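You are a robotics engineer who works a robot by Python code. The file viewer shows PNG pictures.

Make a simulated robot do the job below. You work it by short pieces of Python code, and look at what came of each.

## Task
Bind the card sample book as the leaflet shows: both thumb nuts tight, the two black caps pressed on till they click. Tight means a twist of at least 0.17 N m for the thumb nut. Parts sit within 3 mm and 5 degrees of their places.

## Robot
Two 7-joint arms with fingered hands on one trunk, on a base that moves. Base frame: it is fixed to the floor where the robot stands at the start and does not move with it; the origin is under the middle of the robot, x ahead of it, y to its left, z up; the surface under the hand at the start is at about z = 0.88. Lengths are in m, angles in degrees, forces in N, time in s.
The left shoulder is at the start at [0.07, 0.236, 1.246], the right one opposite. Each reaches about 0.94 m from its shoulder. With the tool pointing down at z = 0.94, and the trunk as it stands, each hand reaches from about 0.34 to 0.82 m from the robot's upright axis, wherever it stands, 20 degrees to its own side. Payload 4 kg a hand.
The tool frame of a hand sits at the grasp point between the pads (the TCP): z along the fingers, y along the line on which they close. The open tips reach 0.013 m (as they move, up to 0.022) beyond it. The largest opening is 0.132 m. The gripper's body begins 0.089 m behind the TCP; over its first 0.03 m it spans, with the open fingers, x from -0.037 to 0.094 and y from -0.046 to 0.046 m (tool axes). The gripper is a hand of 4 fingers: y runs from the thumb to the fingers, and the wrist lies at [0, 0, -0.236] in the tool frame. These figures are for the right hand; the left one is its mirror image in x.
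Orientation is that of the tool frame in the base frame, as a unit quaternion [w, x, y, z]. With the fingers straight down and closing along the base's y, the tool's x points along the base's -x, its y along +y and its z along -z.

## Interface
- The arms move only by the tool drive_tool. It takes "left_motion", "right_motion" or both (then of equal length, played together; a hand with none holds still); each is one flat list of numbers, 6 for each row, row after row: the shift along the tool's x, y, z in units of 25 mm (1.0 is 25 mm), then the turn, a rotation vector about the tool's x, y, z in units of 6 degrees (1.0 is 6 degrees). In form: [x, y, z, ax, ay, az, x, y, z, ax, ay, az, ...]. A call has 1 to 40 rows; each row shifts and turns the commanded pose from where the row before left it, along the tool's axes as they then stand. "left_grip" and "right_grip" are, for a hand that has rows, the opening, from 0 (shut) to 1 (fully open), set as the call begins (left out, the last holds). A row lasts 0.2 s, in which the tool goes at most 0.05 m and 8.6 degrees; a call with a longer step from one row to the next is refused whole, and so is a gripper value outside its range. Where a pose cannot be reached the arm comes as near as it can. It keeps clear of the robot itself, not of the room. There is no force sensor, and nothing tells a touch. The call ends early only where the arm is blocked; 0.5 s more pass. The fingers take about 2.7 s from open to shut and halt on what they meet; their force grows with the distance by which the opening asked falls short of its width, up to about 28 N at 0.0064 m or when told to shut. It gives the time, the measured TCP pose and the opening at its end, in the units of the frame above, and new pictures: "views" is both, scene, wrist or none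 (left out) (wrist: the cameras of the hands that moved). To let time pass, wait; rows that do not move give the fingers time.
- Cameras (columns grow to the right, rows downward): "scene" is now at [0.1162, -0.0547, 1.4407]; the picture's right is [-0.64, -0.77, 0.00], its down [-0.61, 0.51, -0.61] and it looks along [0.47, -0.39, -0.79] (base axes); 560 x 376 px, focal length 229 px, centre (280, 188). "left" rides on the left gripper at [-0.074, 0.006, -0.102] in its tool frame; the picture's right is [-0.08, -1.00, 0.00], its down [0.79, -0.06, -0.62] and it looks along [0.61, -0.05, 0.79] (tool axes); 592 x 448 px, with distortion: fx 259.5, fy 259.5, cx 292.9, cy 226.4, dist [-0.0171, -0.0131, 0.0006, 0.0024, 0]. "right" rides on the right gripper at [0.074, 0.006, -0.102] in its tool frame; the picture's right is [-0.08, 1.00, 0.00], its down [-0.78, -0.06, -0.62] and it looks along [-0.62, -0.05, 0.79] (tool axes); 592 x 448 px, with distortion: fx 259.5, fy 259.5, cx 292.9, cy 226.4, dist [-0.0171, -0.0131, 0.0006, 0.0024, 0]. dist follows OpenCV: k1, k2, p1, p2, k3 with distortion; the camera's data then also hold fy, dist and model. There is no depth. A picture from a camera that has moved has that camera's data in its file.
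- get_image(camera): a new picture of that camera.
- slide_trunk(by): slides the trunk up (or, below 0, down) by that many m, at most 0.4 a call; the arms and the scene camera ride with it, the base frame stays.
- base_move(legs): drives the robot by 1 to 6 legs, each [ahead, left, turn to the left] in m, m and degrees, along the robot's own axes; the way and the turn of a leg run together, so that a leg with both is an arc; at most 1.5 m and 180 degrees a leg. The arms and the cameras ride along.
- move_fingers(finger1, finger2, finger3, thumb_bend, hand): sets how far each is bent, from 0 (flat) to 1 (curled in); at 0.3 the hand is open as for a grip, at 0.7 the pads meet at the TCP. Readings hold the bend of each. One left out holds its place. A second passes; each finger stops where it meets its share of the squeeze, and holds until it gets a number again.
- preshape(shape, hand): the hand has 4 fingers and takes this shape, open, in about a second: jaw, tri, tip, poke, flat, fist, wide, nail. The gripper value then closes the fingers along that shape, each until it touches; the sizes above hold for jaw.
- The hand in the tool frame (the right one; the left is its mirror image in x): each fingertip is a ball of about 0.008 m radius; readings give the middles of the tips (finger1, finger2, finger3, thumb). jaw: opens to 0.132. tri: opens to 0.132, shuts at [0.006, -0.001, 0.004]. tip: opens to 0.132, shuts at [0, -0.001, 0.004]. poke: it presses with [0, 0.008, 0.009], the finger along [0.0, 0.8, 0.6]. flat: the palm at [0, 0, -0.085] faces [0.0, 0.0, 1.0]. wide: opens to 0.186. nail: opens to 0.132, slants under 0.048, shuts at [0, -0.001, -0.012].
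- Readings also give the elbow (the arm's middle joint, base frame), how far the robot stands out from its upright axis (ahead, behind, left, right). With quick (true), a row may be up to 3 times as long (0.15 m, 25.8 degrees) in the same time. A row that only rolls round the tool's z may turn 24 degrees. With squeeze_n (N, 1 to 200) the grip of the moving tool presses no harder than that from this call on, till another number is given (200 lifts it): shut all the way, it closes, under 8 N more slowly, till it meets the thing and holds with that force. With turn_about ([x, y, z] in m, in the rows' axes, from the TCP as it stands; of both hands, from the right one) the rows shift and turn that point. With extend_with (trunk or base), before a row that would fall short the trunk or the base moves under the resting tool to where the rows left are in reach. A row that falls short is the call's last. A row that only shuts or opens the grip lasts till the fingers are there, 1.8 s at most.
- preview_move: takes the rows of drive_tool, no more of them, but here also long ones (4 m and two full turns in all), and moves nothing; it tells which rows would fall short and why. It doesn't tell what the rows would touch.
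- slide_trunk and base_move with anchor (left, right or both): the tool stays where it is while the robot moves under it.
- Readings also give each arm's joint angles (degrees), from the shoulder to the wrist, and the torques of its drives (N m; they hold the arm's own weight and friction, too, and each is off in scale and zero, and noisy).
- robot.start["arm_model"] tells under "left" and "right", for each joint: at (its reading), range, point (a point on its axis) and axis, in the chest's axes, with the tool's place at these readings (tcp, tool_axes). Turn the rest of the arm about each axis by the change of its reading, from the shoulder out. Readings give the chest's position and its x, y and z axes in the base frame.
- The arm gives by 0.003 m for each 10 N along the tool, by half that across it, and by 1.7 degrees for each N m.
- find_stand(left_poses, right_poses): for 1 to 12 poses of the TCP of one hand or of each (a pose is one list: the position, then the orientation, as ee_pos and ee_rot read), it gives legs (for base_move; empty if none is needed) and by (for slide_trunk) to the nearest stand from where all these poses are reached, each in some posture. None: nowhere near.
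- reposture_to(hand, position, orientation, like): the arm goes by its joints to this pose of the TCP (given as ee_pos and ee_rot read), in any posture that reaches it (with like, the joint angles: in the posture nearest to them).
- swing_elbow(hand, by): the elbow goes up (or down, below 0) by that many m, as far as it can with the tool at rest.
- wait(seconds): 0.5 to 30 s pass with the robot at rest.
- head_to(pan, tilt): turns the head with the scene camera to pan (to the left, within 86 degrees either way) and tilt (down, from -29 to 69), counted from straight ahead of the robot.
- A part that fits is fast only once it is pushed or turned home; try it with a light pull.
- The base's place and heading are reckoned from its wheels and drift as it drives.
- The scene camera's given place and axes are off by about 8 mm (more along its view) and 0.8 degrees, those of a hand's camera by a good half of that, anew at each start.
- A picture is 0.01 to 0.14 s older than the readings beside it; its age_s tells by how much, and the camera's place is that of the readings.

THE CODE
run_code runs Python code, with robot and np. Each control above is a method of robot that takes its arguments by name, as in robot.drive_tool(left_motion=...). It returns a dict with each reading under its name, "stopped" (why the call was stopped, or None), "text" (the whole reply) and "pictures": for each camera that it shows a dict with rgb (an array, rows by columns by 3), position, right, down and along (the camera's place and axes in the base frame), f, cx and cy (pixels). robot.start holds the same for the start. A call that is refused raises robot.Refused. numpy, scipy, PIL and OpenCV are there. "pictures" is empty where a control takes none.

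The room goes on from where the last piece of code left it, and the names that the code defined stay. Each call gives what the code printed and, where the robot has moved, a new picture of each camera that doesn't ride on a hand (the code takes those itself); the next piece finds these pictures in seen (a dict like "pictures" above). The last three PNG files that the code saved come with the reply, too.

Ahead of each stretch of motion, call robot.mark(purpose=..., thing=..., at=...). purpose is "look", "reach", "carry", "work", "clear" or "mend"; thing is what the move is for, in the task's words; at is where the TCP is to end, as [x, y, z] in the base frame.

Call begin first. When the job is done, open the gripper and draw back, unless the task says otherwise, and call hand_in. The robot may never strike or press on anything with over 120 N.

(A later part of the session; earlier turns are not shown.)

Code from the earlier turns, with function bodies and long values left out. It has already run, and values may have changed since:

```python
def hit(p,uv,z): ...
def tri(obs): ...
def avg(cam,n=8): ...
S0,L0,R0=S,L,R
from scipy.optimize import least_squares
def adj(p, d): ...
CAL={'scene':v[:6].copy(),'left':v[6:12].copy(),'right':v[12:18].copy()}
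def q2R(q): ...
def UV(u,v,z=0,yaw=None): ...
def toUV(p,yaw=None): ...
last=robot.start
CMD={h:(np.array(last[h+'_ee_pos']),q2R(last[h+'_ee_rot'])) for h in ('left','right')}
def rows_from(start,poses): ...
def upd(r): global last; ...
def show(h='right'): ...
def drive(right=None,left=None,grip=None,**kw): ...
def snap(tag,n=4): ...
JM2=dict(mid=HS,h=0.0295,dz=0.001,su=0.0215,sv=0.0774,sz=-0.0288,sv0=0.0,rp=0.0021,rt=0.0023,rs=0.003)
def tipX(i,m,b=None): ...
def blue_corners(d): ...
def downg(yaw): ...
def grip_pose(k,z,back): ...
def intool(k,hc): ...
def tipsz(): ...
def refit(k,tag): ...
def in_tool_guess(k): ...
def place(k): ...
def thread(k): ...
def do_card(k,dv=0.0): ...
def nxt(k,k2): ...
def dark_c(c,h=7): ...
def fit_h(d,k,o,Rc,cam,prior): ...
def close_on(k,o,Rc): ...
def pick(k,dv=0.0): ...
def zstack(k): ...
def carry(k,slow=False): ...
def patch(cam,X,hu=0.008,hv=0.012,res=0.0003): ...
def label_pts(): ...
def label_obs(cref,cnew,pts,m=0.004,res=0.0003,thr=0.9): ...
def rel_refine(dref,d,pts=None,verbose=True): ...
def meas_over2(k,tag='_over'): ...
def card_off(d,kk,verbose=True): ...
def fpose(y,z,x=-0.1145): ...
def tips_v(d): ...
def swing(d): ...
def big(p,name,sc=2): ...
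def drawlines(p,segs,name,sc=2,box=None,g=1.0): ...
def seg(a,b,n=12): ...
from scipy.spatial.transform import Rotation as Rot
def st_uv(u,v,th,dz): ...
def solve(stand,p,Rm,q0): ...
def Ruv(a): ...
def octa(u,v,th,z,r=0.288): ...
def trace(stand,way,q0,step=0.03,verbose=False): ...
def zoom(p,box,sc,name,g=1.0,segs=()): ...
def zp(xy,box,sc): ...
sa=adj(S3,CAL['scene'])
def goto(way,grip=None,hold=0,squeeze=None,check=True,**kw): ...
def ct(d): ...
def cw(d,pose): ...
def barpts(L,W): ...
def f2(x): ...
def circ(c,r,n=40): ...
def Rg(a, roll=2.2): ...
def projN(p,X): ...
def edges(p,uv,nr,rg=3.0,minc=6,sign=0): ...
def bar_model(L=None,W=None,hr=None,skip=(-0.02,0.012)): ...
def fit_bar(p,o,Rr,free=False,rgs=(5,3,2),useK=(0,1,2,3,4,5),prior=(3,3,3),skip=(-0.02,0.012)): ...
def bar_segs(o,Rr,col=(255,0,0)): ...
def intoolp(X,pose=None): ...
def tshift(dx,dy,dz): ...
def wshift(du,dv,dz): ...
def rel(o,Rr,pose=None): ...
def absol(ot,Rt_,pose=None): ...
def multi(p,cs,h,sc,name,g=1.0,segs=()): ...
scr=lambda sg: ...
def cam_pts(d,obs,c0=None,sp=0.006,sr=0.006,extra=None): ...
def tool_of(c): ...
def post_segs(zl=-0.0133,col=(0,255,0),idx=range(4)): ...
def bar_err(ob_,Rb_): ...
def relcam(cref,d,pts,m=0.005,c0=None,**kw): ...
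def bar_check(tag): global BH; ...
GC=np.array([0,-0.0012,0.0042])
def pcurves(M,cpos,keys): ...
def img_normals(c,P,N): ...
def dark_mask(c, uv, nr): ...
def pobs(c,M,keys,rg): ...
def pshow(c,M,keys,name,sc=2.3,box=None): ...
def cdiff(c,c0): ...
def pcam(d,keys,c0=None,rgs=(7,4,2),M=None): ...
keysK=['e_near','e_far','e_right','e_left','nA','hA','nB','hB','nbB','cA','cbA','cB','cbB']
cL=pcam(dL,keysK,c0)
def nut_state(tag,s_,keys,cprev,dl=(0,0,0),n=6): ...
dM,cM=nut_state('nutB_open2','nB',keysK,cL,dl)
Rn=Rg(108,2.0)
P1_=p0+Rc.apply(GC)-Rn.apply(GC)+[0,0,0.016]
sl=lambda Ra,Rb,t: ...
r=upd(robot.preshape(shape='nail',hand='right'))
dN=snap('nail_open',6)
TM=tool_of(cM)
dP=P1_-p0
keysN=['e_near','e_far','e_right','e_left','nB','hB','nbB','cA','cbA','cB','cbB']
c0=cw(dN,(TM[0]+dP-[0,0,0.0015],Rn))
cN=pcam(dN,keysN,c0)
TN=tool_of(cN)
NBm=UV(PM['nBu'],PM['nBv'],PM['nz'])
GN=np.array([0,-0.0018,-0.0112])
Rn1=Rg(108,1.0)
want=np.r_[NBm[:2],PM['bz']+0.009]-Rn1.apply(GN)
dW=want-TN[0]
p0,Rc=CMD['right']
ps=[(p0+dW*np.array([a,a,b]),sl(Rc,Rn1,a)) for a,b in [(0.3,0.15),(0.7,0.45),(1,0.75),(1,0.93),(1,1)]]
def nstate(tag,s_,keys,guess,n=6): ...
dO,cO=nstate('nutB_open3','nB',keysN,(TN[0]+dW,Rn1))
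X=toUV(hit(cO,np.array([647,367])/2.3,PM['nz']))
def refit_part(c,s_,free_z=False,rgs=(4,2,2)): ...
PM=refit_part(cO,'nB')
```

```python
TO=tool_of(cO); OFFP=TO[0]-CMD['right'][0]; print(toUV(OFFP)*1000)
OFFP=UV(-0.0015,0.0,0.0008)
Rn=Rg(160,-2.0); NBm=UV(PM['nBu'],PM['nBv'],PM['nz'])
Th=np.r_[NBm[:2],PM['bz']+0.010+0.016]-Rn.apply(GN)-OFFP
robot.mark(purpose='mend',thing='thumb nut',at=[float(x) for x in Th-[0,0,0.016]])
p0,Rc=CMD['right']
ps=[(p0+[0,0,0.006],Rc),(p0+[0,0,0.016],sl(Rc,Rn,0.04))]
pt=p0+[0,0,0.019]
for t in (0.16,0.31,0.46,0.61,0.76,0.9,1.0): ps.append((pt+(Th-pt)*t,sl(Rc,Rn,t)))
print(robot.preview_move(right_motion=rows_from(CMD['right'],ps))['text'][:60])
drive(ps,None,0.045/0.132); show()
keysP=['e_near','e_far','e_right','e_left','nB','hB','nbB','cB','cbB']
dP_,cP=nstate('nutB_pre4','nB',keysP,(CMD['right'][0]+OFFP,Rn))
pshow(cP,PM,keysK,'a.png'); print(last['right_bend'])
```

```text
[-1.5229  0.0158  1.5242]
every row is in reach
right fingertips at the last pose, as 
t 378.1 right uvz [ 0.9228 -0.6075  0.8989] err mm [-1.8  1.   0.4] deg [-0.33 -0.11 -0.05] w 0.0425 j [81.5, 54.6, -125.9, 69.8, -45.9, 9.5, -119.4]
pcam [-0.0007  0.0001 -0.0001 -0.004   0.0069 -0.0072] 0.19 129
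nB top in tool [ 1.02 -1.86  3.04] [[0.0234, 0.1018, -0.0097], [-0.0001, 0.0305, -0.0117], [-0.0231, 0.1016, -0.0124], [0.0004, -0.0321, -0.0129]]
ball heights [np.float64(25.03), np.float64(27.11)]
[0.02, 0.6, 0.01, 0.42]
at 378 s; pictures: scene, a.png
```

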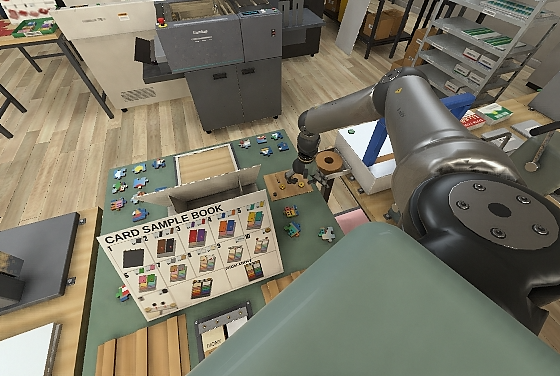

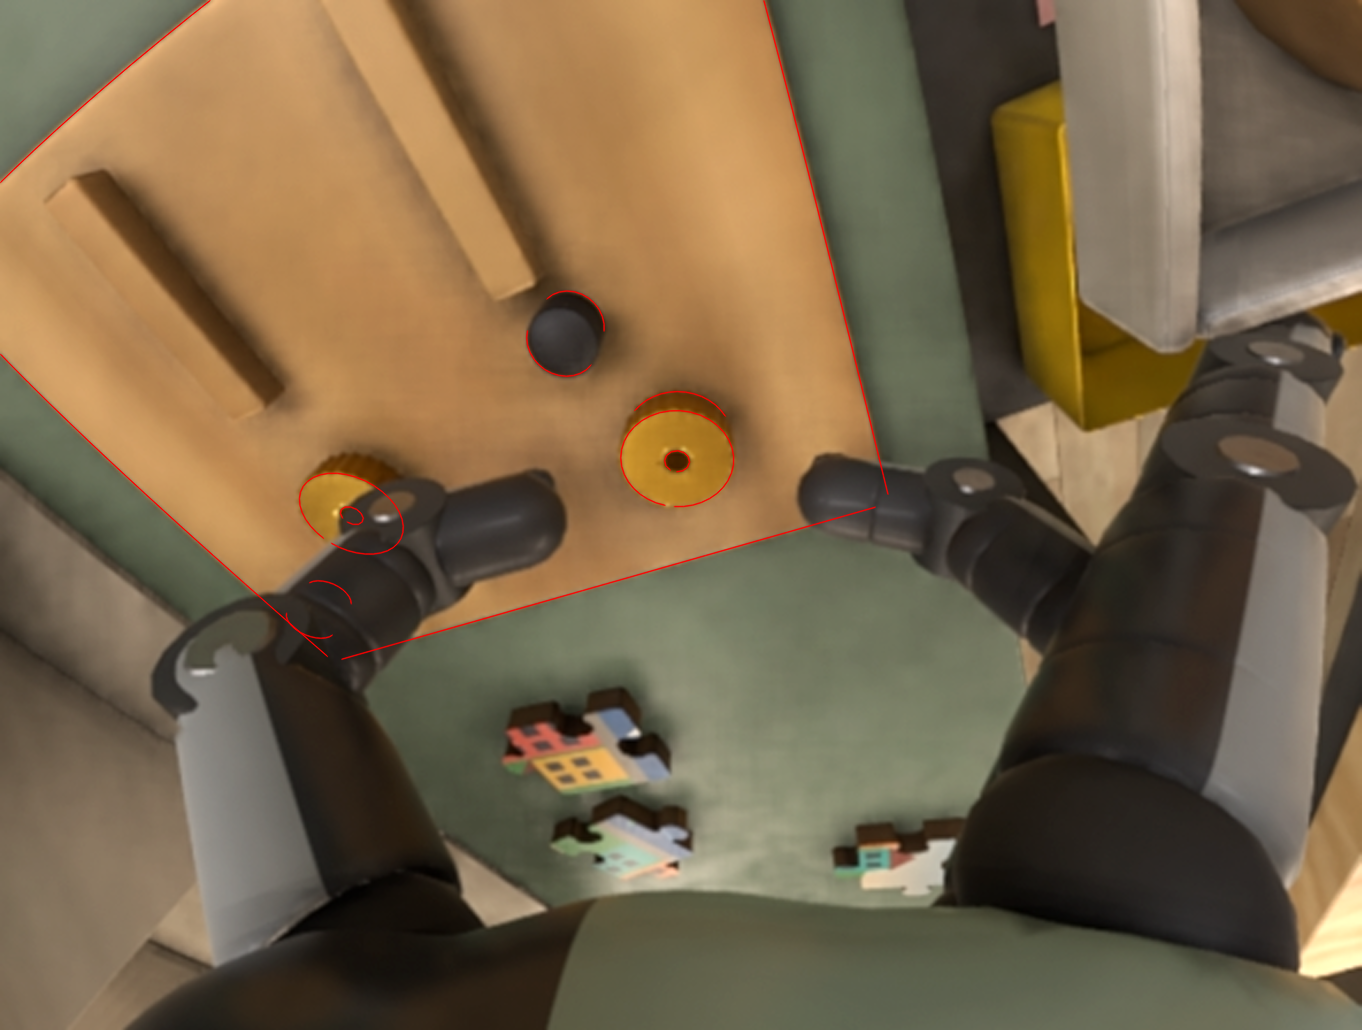

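```python
S4=adj(avg('scene',10),CAL['scene'])
tw=[np.array(last['right_ee_pos'])+q2R(last['right_ee_rot']).apply(t) for t in last['right_fingertips']]
print([toUV(t) for t in tw])
zoom(S4,(280,130,370,210),12,'a.png',1.2,[([t],(255,0,0)) for t in tw])
zoom(sa,(280,130,370,210),12,'b.png',1.2)
zoom(cP,(410,0,592,200),5,'c.png',1.3)
```

```text
[array([ 0.9097, -0.7114,  0.9056]), array([ 0.9121, -0.6364,  0.9097]), array([ 0.8661, -0.6953,  0.9081]), array([ 0.934 , -0.5779,  0.9128])]
at 378 s; pictures: a.png, b.png, c.png
```

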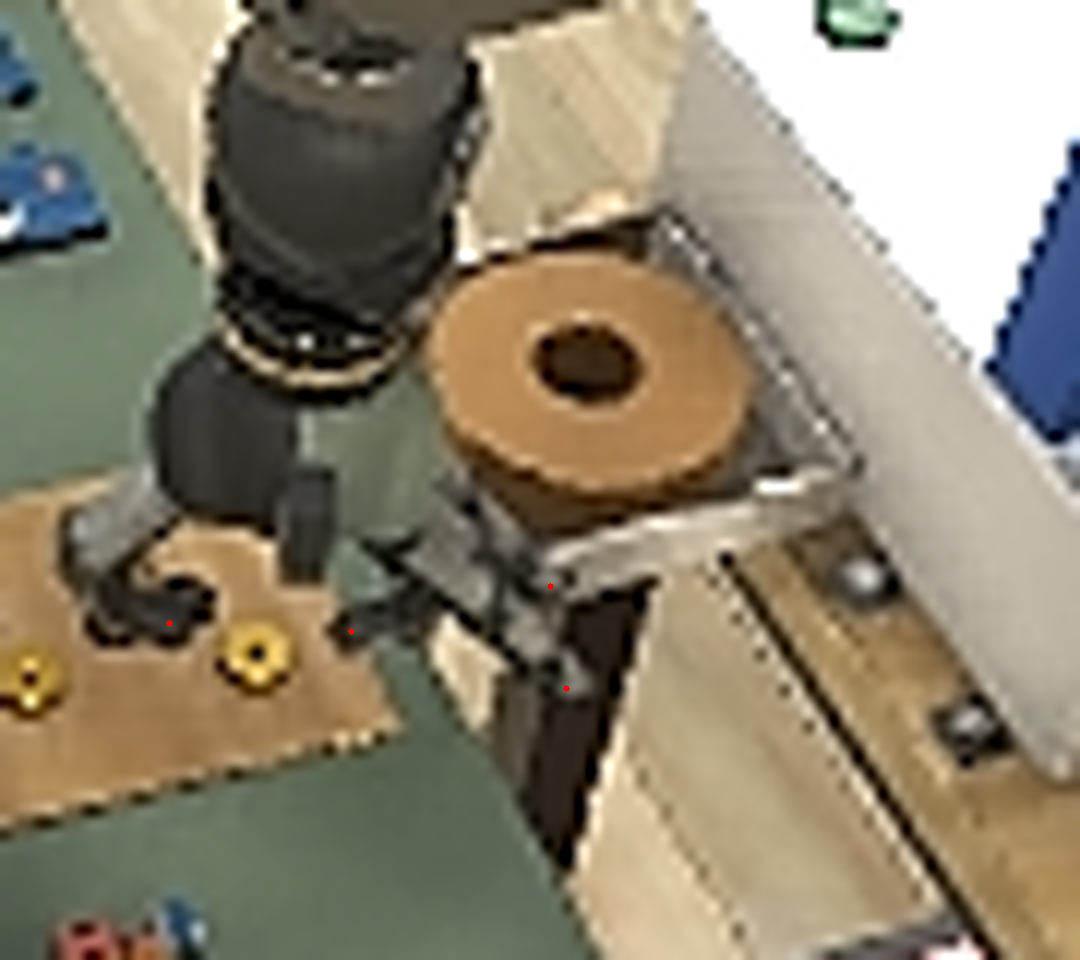

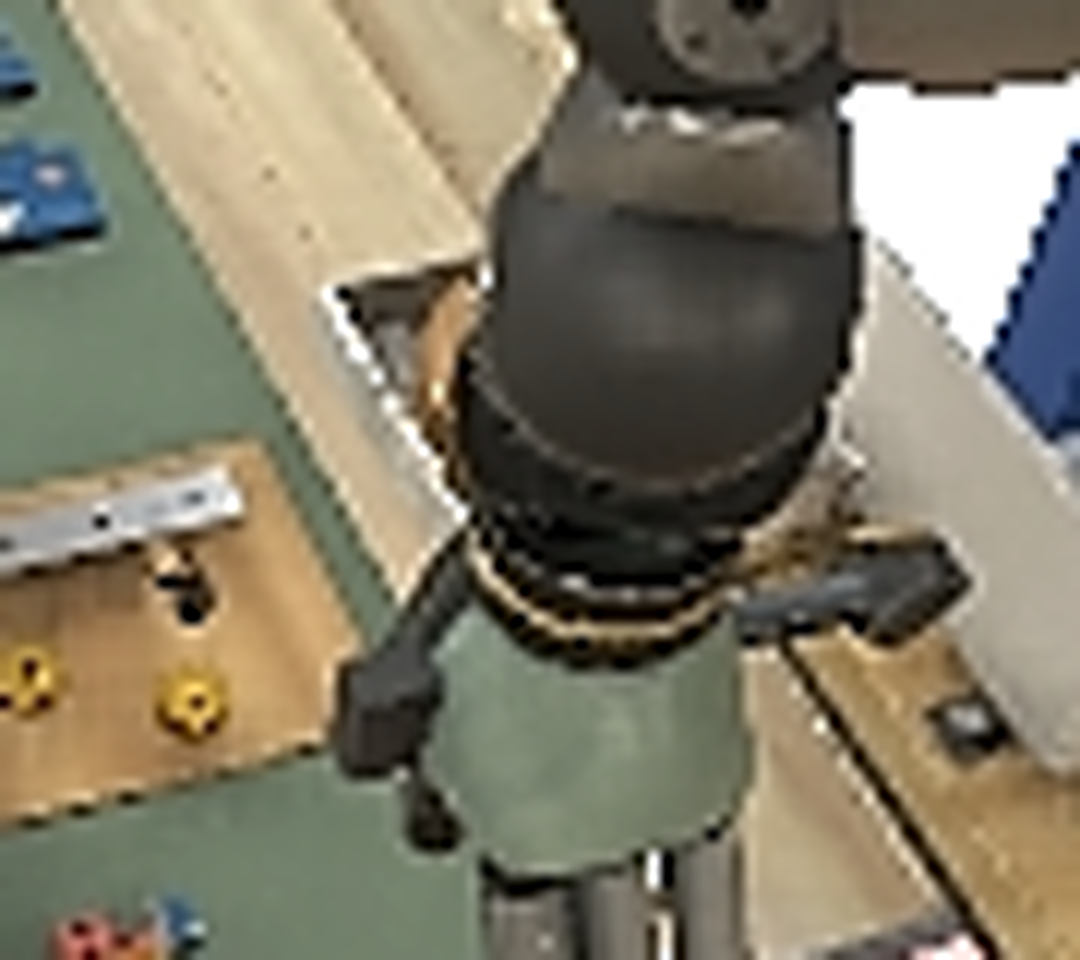

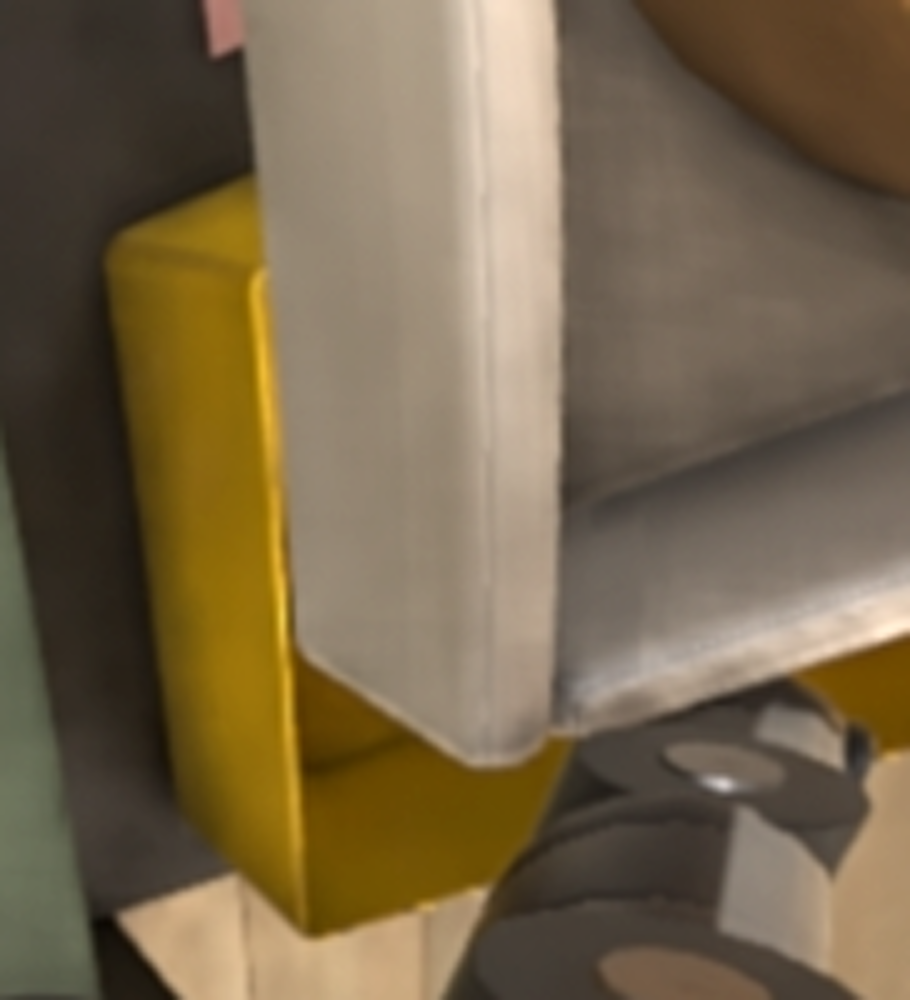

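```python
uvT=zp((490,750),(410,0),5); uvB=zp((300,655),(410,0),5)
for ps_ in [(535,560),(545,550)]:
    X,r=tri([(cP,uvT),(S4,zp(ps_,(280,130),12))]); print(toUV(X),np.round(r,1).tolist(),intoolp(X,tool_of(cP))*1000)
X,r=tri([(cP,uvT),(adj(S0,CAL['scene']),np.array([815,203])/2.5)]); print(toUV(X),np.round(r,1).tolist())
zoom(adj(S0,CAL['scene']),(300,50,360,100),16,'a.png',1.0,[([X],(255,0,0))])
cT=ct(dP_)
def xhit(c,uv,x):
    o=c['position']; d=hit(c,uv,o[2]+0.1)-o; return o+d*(x-o[0])/d[0]
for n,uv,x in [('f1 distal joint',(1275,352),0.032),('f1 mid joint',(1258,457),0.033),('f2 distal joint',(975,481),0.009),('th distal joint',(392,503),0.010),('th mid joint',(228,640),0.012)]:
    print(n,xhit(cT,np.array(uv)/2.3,x)*1000)
for z in (0.92,0.93,0.94,0.95,0.96): print(z,toUV(hit(cP,uvT,z)),intoolp(hit(cP,uvT,z),tool_of(cP))*1000)
```

```text
[ 0.9171 -0.702   0.9092] [[23.4, -3.2], [-1.4, 0.9]] [ 27.9873  88.8354 -12.3704]
[ 0.9177 -0.7036  0.9113] [[31.9, -4.2], [-1.9, 1.3]] [ 29.123  90.034 -14.436]
[ 0.9254 -0.685   0.9125] [[-21.1, -2.5], [1.2, -0.9]]
f1 distal joint [ 32.      84.0102 -27.5167]
f1 mid joint [ 33.      60.8144 -54.2734]
f2 distal joint [  9.      49.4538 -22.1648]
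th distal joint [ 10.     -52.6676 -19.7168]
th mid joint [ 12.     -62.3311 -53.2508]
0.92 [ 0.9265 -0.6877  0.92  ] [ 31.7875  71.8807 -22.6896]
0.93 [ 0.9333 -0.682   0.93  ] [ 36.1616  63.8983 -32.4876]
0.94 [ 0.9402 -0.6763  0.94  ] [ 40.5358  55.9159 -42.2856]
0.95 [ 0.947  -0.6707  0.95  ] [ 44.9099  47.9335 -52.0836]
0.96 [ 0.9538 -0.665   0.96  ] [ 49.2841  39.9511 -61.8816]
at 378 s; pictures: a.png
```

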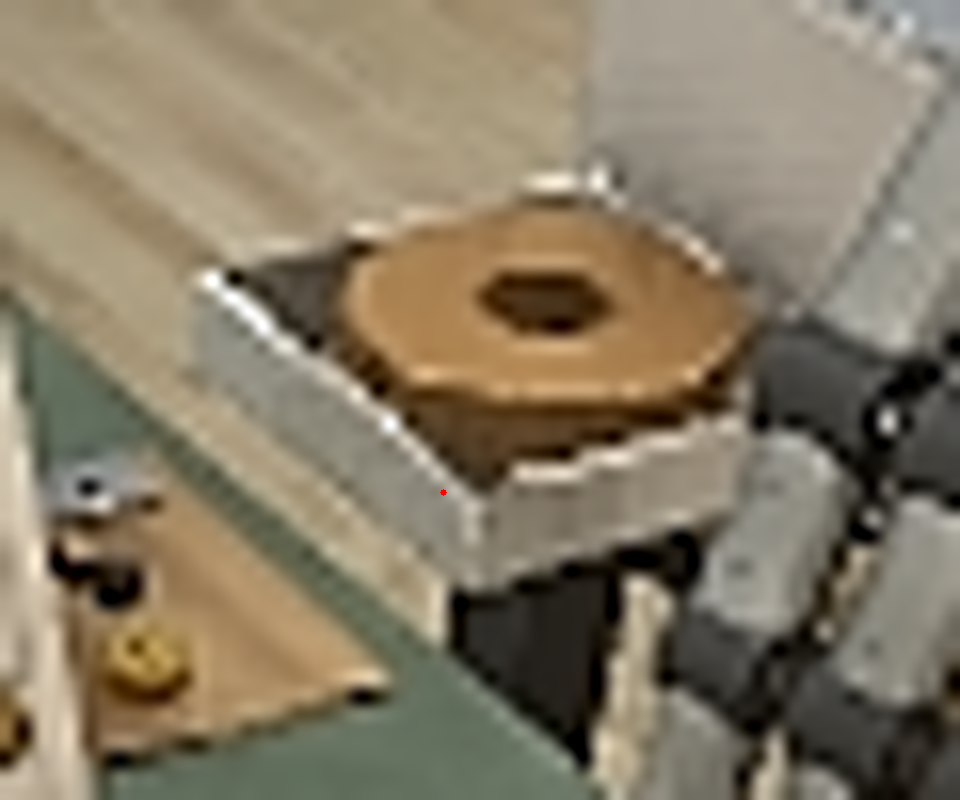

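```python
print(last['right_joint torques'])
TP=tool_of(cP); Rn2=Rg(150,-2.0)
want=np.r_[NBm[:2],PM['bz']+0.0095]-Rn2.apply(GN)
dW=want-TP[0]; print(toUV(dW)*1000); dW[:2]*=0.7
p0,Rc=CMD['right']
ps=[(p0+dW*np.array([a,a,b]),sl(Rc,Rn2,a)) for a,b in [(0.4,0.03),(0.85,0.15),(1,0.35),(1,0.55),(1,0.75),(1,0.9),(1,1)]]
drive(ps); show()
dQ,cQ=nstate('nutB_open4','nB',keysP,(TP[0]+dW,Rn2))
refit_part(cQ,'nB'); pshow(cQ,PM,keysK,'a.png'); zoom(cQ,(190,150,420,270),6,'b.png',1.6)
```

```text
[19.1, 1.02, 6.97, -0.72, 0.15, -0.24, 0.05]
[  0.9199   0.2526 -16.6021]
t 379.9 right uvz [ 0.9241 -0.6061  0.8819] err mm [-1.1  2.2 -0. ] deg [-0.34  0.31  0.42] w 0.043 j [77.7, 53.1, -123.3, 66.4, -45.3, 9.4, -111.1]
pcam [ 0.0025 -0.0001 -0.0003 -0.0025  0.0122 -0.0008] 0.19 122
nB top in tool [ -1.06  -1.3  -13.43] [[0.0226, 0.1001, -0.0099], [-0.0001, 0.0305, -0.0117], [-0.0231, 0.1016, -0.0124], [0.0004, -0.0321, -0.0129]]
ball heights [np.float64(8.65), np.float64(10.57)]
nB shift [ 0.07 -0.04  0.  ] 0.15 48
at 380 s; pictures: scene, a.png, b.png
```

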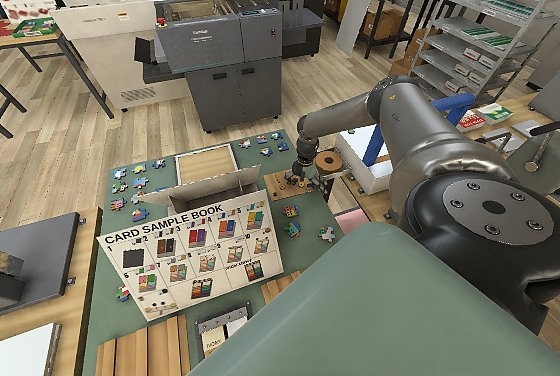

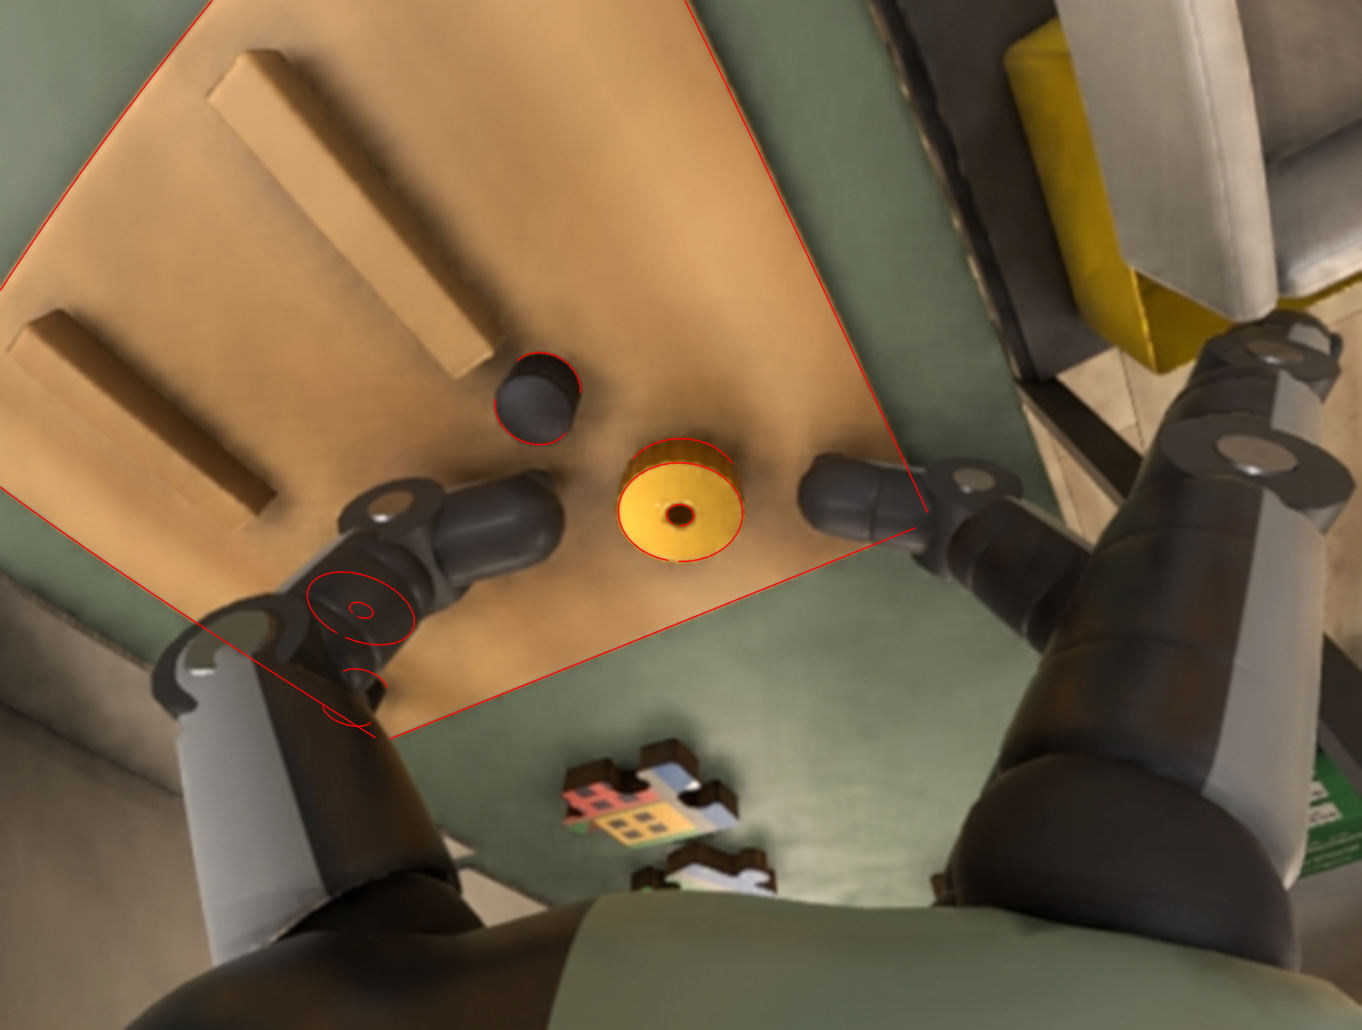

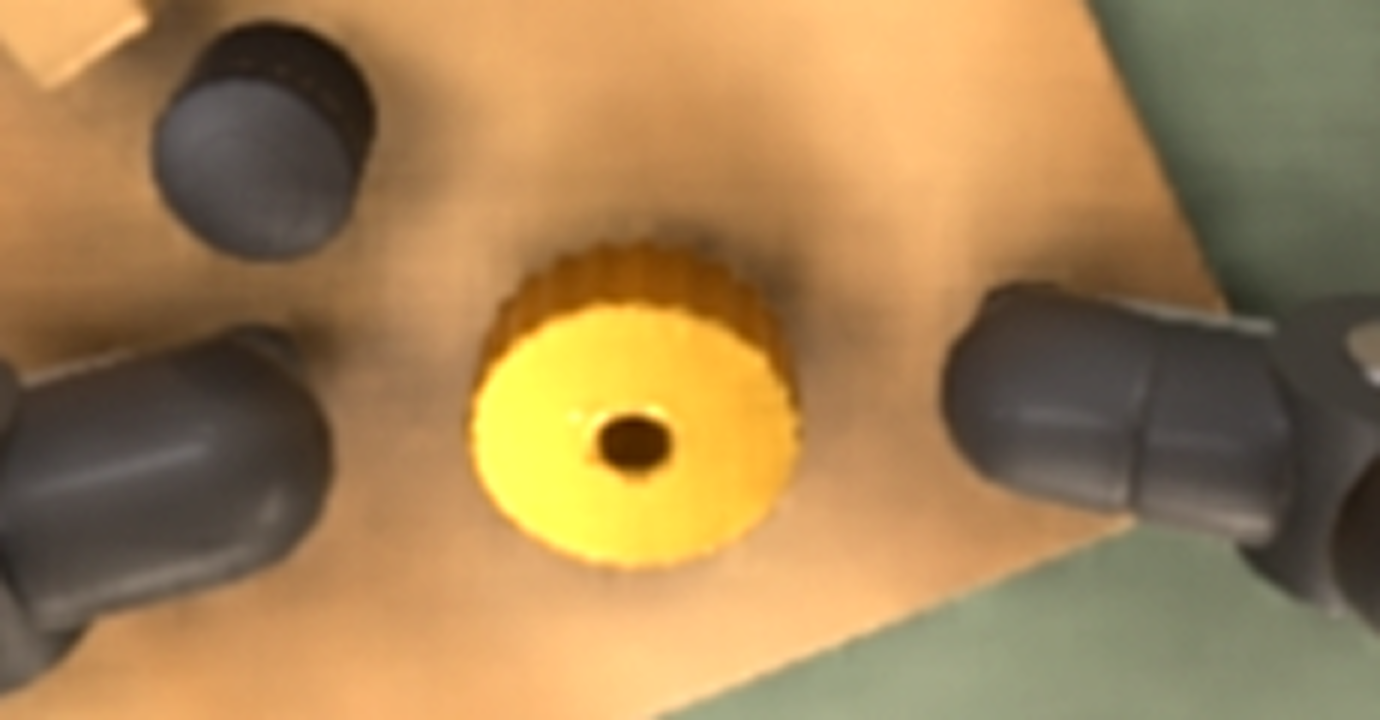

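```python
X,r=tri([(cP,np.array([1172,348])/2.3),(cQ,np.array([1247,319])/2.3)]); print('tray top corner',toUV(X),np.round(r,1).tolist(),intoolp(X,tool_of(cQ))*1000,intoolp(X,tool_of(cP))*1000)
X,r=tri([(cP,np.array([1083,302])/2.3),(cQ,np.array([1127,263])/2.3)]); print('tray bottom corner',toUV(X),np.round(r,1).tolist(),intoolp(X,tool_of(cQ))*1000)
TQ=tool_of(cQ); dl=np.array([-0.0006,0,0.0022]); drive([tshift(*dl)]); show()
dR,cR=nstate('nutB_open5','nB',keysP,(TQ[0]+TQ[1].apply(dl),TQ[1]))
zoom(cR,(190,150,420,270),6,'b.png',1.6)
```

```text
tray top corner [ 0.9218 -0.6915  0.9144] [[-0.3, 0.0], [0.4, -0.1]] [ 39.4443  72.0731 -33.5245] [ 28.6616  77.2094 -17.233 ]
tray bottom corner [ 0.9108 -0.6984  0.8706] [[-0.3, -0.1], [0.4, 0.0]] [33.703  84.6626 10.0728]
t 380.4 right uvz [ 0.9248 -0.6056  0.8813] err mm [0.1 2.4 1.6] deg [-0.33  0.31  0.27] w 0.0435 j [77.5, 52.9, -123.3, 66.1, -45.3, 9.5, -111.1]
pcam [ 0.0005 -0.0005  0.001  -0.0009  0.0005  0.0005] 0.21 125
nB top in tool [ -1.17  -1.38 -14.61] [[0.0226, 0.1001, -0.0099], [-0.0002, 0.03, -0.0119], [-0.0231, 0.1016, -0.0124], [0.0004, -0.0321, -0.0129]]
ball heights [np.float64(7.49), np.float64(9.36)]
at 380 s; pictures: scene, b.png
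```

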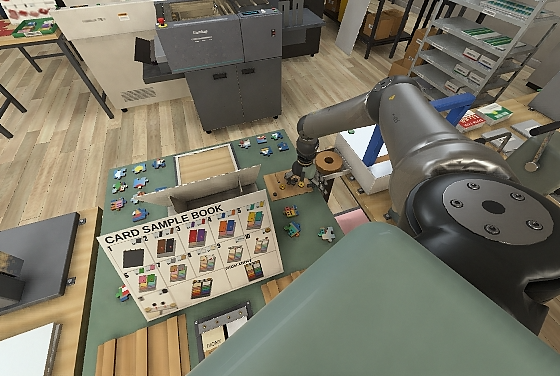

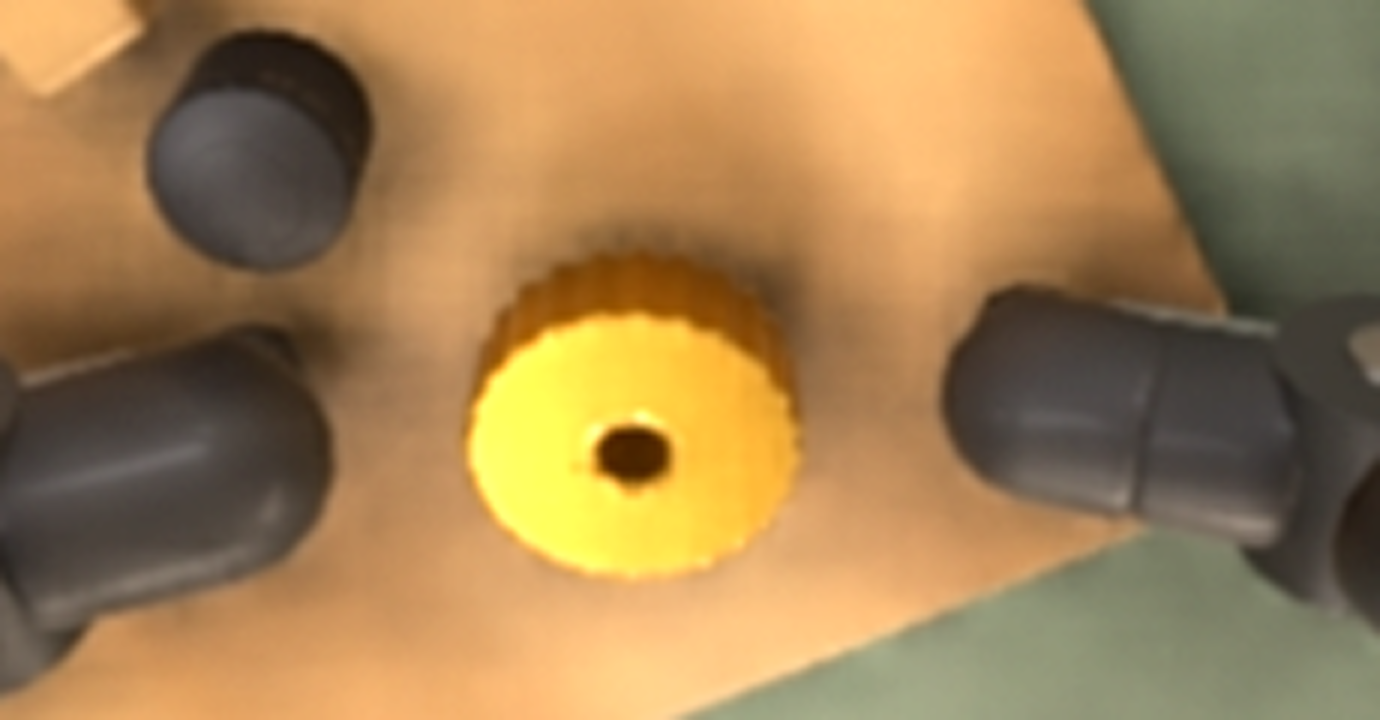

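```python
TR=tool_of(cR); dl=np.array([-0.0008,0,-0.0004]); drive([tshift(*dl)]); show()
dS,cS=nstate('nutB_open6','nB',keysP,(TR[0]+TR[1].apply(dl),TR[1]))
nt=intoolp(NBm,tool_of(cS))
if abs(nt[0])<0.00045:
    drive([CMD['right']],None,0.0,squeeze_n=4); show(); print(last['right_fingertips'],last['right_bend'])
    dS=snap('nutB_grip',4); cS=pcam(dS,['e_near','e_far','e_right','cB','cbB'],cw(dS,tool_of(cS))); M_=refit_part(cS,'nB',False)
    print(intoolp(UV(M_['nBu'],M_['nBv'],M_['nz']),tool_of(cS))*1000)
zoom(cS,(190,150,420,270),6,'b.png',1.6); big(dS['p'],'a.png',2.3)
```

```text
t 381.0 right uvz [ 0.9232 -0.6063  0.8817] err mm [-0.8  1.3  1.6] deg [ 0.1   0.13 -0.09] w 0.0435 j [77.5, 53.4, -123.1, 66.7, -45.1, 9.3, -110.7]
pcam [-0.0007 -0.001  -0.0004  0.0045 -0.0029 -0.0072] 0.21 127
nB top in tool [ -0.54  -1.6  -14.51] [[0.0226, 0.1001, -0.0099], [-0.0002, 0.0301, -0.0113], [-0.0231, 0.1016, -0.0124], [0.0004, -0.0321, -0.0129]]
ball heights [np.float64(7.43), np.float64(9.62)]
at 381 s; pictures: scene, b.png, a.png
```

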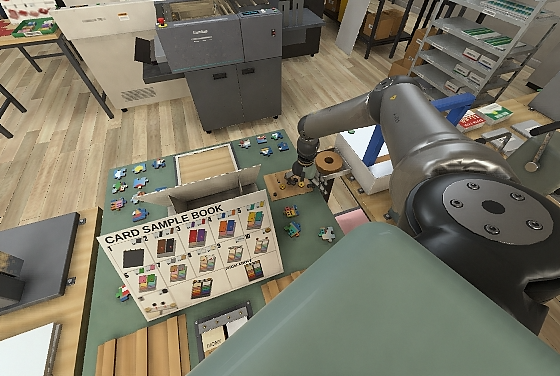

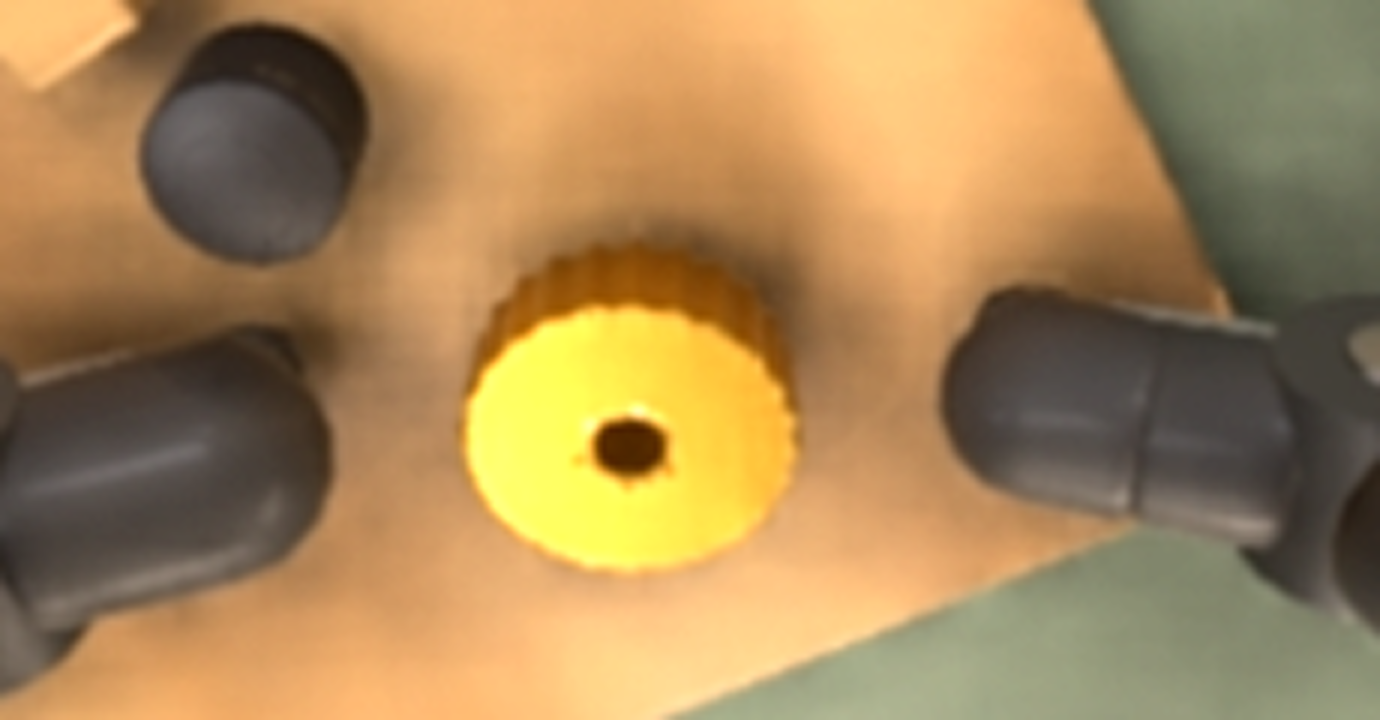

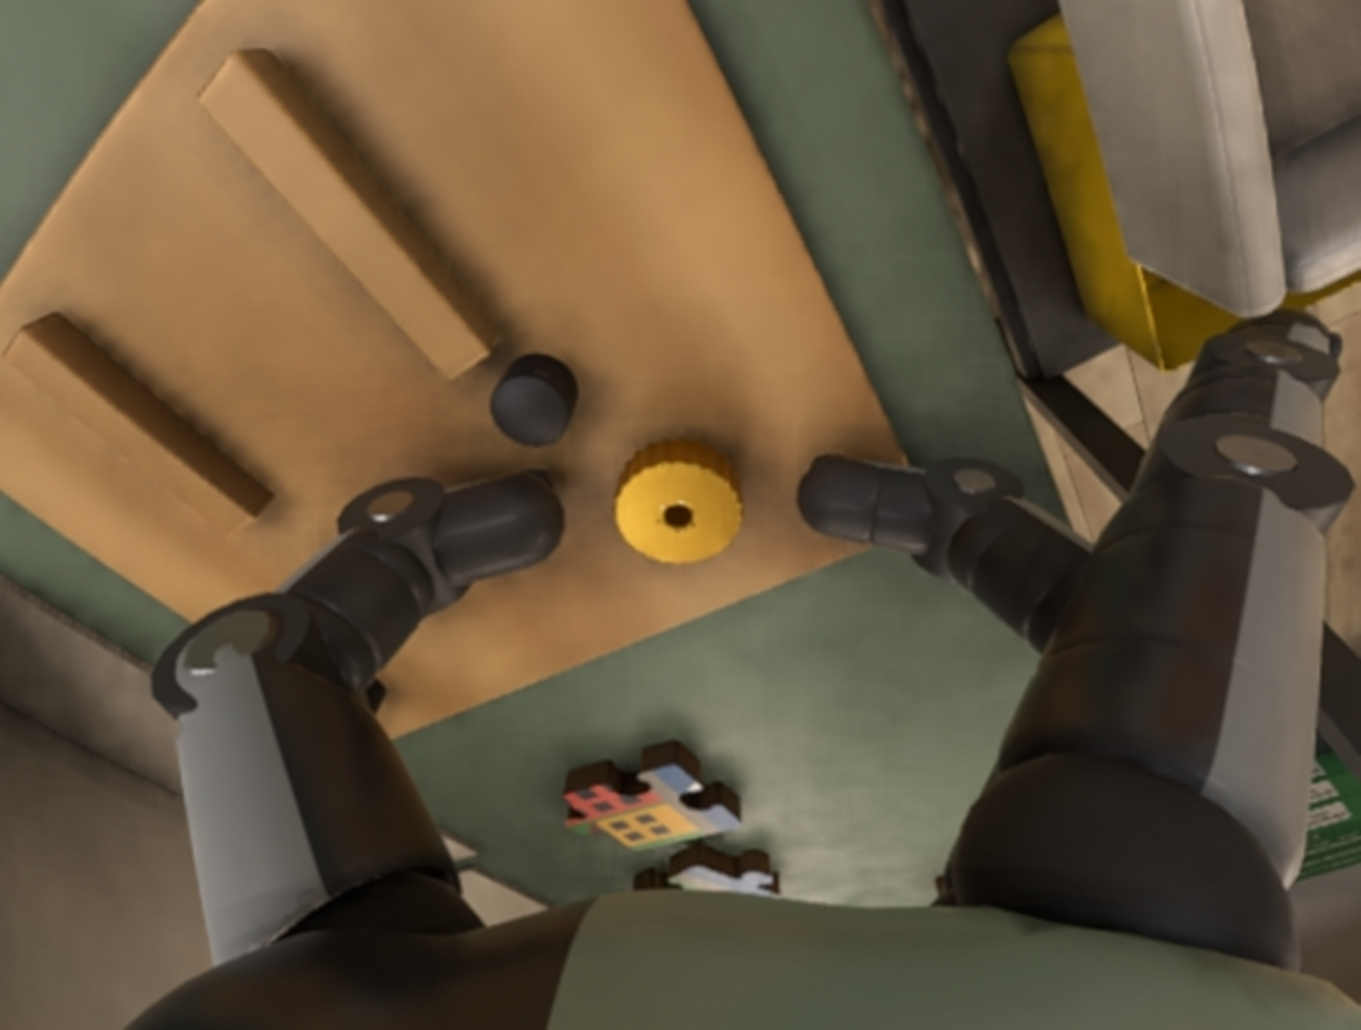

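```python
NR,NHR,NT,NH=0.0121,0.0027,0.0088,0.012
def fit_nut(c,o,Rr,prior=(6,6),rgs=(5,3,2),zprior=None,side=38):
    # o: centre of the top face, Rr: its frame (z up); c: camera in the same frame
    o=np.array(o,float); R00=Rr; o0=o.copy()
    for rg in rgs:
        dc=Rr.inv().apply(c['position']-o); a0=np.arctan2(dc[1],dc[0]); P=[];N=[];K=[]
        for lo,hi,n,r_,z,k in [(-90+side,90-side,16,NR,0,0),(90+side,270-side,16,NR,0,1),(0,330,12,NHR,0,2),(-50,50,14,NR,-NT,3)]:
            a=a0+np.radians(np.linspace(lo,hi,n)); nn=np.c_[np.cos(a),np.sin(a),0*a]; P.append(r_*nn+[0,0,z]);N.append(nn);K+=[k]*n
        P=np.vstack(P);N=np.vstack(N);K=np.array(K)
        uv=projN(c,o+Rr.apply(P)); t=projN(c,o+Rr.apply(P+1e-4*np.cross([0,0,1],N)))-uv; nr=np.c_[t[:,1],-t[:,0]]; nr/=np.linalg.norm(nr,axis=1)[:,None]
        nr*=np.sign(((projN(c,o+Rr.apply(P+1e-4*N))-uv)*nr).sum(1))[:,None]
        E,ok=edges(c,uv,nr,rg,minc=4)
        for k,sg in((0,-1),(2,1)):
            h=K==k; E[h],ok[h]=edges(c,uv[h],nr[h],min(rg,4),minc=4,sign=sg)
        def f(x):
            Rn_=Rr*Rot.from_rotvec(np.r_[x[3:5],0]); oo=o+x[:3]
            return np.r_[((projN(c,oo+Rn_.apply(P))-E)*nr).sum(1)[ok],np.degrees((R00.inv()*Rn_).as_rotvec())[:2]/np.array(prior)*0.4,(oo[2]-o0[2])/(zprior or 0.01)*0.4]
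        so=least_squares(f,np.zeros(5),x_scale=[1e-3]*3+[1e-2]*2,loss='soft_l1',f_scale=0.3)
        o=o+so.x[:3]; Rr=Rr*Rot.from_rotvec(np.r_[so.x[3:5],0])
    return o,Rr,float(np.median(np.abs(so.fun[:-3])))
def nut_segs(o,Rr): return [(o+Rr.apply(circ((0,0,0),NR)),(255,0,0)),(o+Rr.apply(circ((0,0,0),NHR)),(255,0,0)),(o+Rr.apply(circ((0,0,-NT),NR)),(0,255,0))]
def nut_hand(d,NHp,name=None,**kw):
    c=ct(d); o,Rr,e=fit_nut(c,*NHp,**kw); ax=Rr.apply([0,0,1]); aw=CMD['right'][1].apply(ax)
    print(d['tag'],'nut top in tool',(o*1000).round(2),'axis tool',np.degrees(ax[:2]).round(1),'axis uv',np.degrees(toUV(aw)[:2]).round(1),round(e,2),'hole px',projN(c,o).round(2))
    if name: zoom(c,(210,160,390,280),7,name,1.4,nut_segs(o,Rr))
    return o,Rr
TS=tool_of(cS); NH0=(intoolp(NBm,TS),TS[1].inv())
NH0=nut_hand(dS,NH0)
drive([CMD['right']],None,0.0,squeeze_n=4); show(); print(last['right_fingertips'],last['right_bend'])
dT=snap('nutB_grip',3)
robot.mark(purpose='carry',thing='thumb nut',at=[float(x) for x in tipX(3,JM2)])
p0,Rc=CMD['right']; R2=Rg(142,0.0)
drive([(p0+UV(-0.002*b,0.002*b,z),sl(Rc,R2,b)) for z,b in [(0.006,0),(0.014,0.3),(0.022,0.7),(0.027,1)]]); show(); print(last['right_fingertips'],last['right_bend'])
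dU=snap('nutB_lift',3)
NH1=nut_hand(dT,NH0,'a.png'); NH2=nut_hand(dU,NH1,'b.png'); big(dU['p'],'c.png',2)
```

```text
nutB_open6 nut top in tool [ -0.67  -1.68 -14.18] axis tool [ 0.  -1.6] axis uv [-0.2 -0.3] 0.13 hole px [[294.34 223.94]]
t 382.9 right uvz [ 0.9236 -0.6058  0.8804] err mm [-0.4  1.8  0.3] deg [-0.03  0.04 -0.09] w 0.0207 j [77.4, 53.4, -123.1, 66.7, -45.0, 9.3, -110.7]
[[0.0231, 0.0957, -0.0061], [-0.0001, 0.0151, -0.0108], [-0.023, 0.095, -0.0061], [-0.0006, -0.0215, -0.0133]] [0.07, 0.71, 0.1, 0.51]
t 384.3 right uvz [ 0.9213 -0.6039  0.9074] err mm [-0.7  1.6  0.3] deg [-0.09  0.14  0.1 ] w 0.0196 j [80.3, 54.7, -121.2, 69.9, -51.1, 7.1, -102.9]
[[0.023, 0.0864, -0.0007], [-0.0001, 0.0151, -0.0108], [-0.0229, 0.0873, -0.001], [-0.0006, -0.0215, -0.0133]] [0.18, 0.71, 0.18, 0.51]
nutB_grip nut top in tool [  0.12  -2.89 -15.1 ] axis tool [ 0.5 -0. ] axis uv [ 0.4 -0.3] 0.15 hole px [[291.47 223.93]]
nutB_lift nut top in tool [  0.36  -2.66 -15.11] axis tool [ 0.3 -0.6] axis uv [0.6 0.3] 0.19 hole px [[291.93 223.48]]
at 384 s; pictures: scene, a.png, b.png, c.png
```

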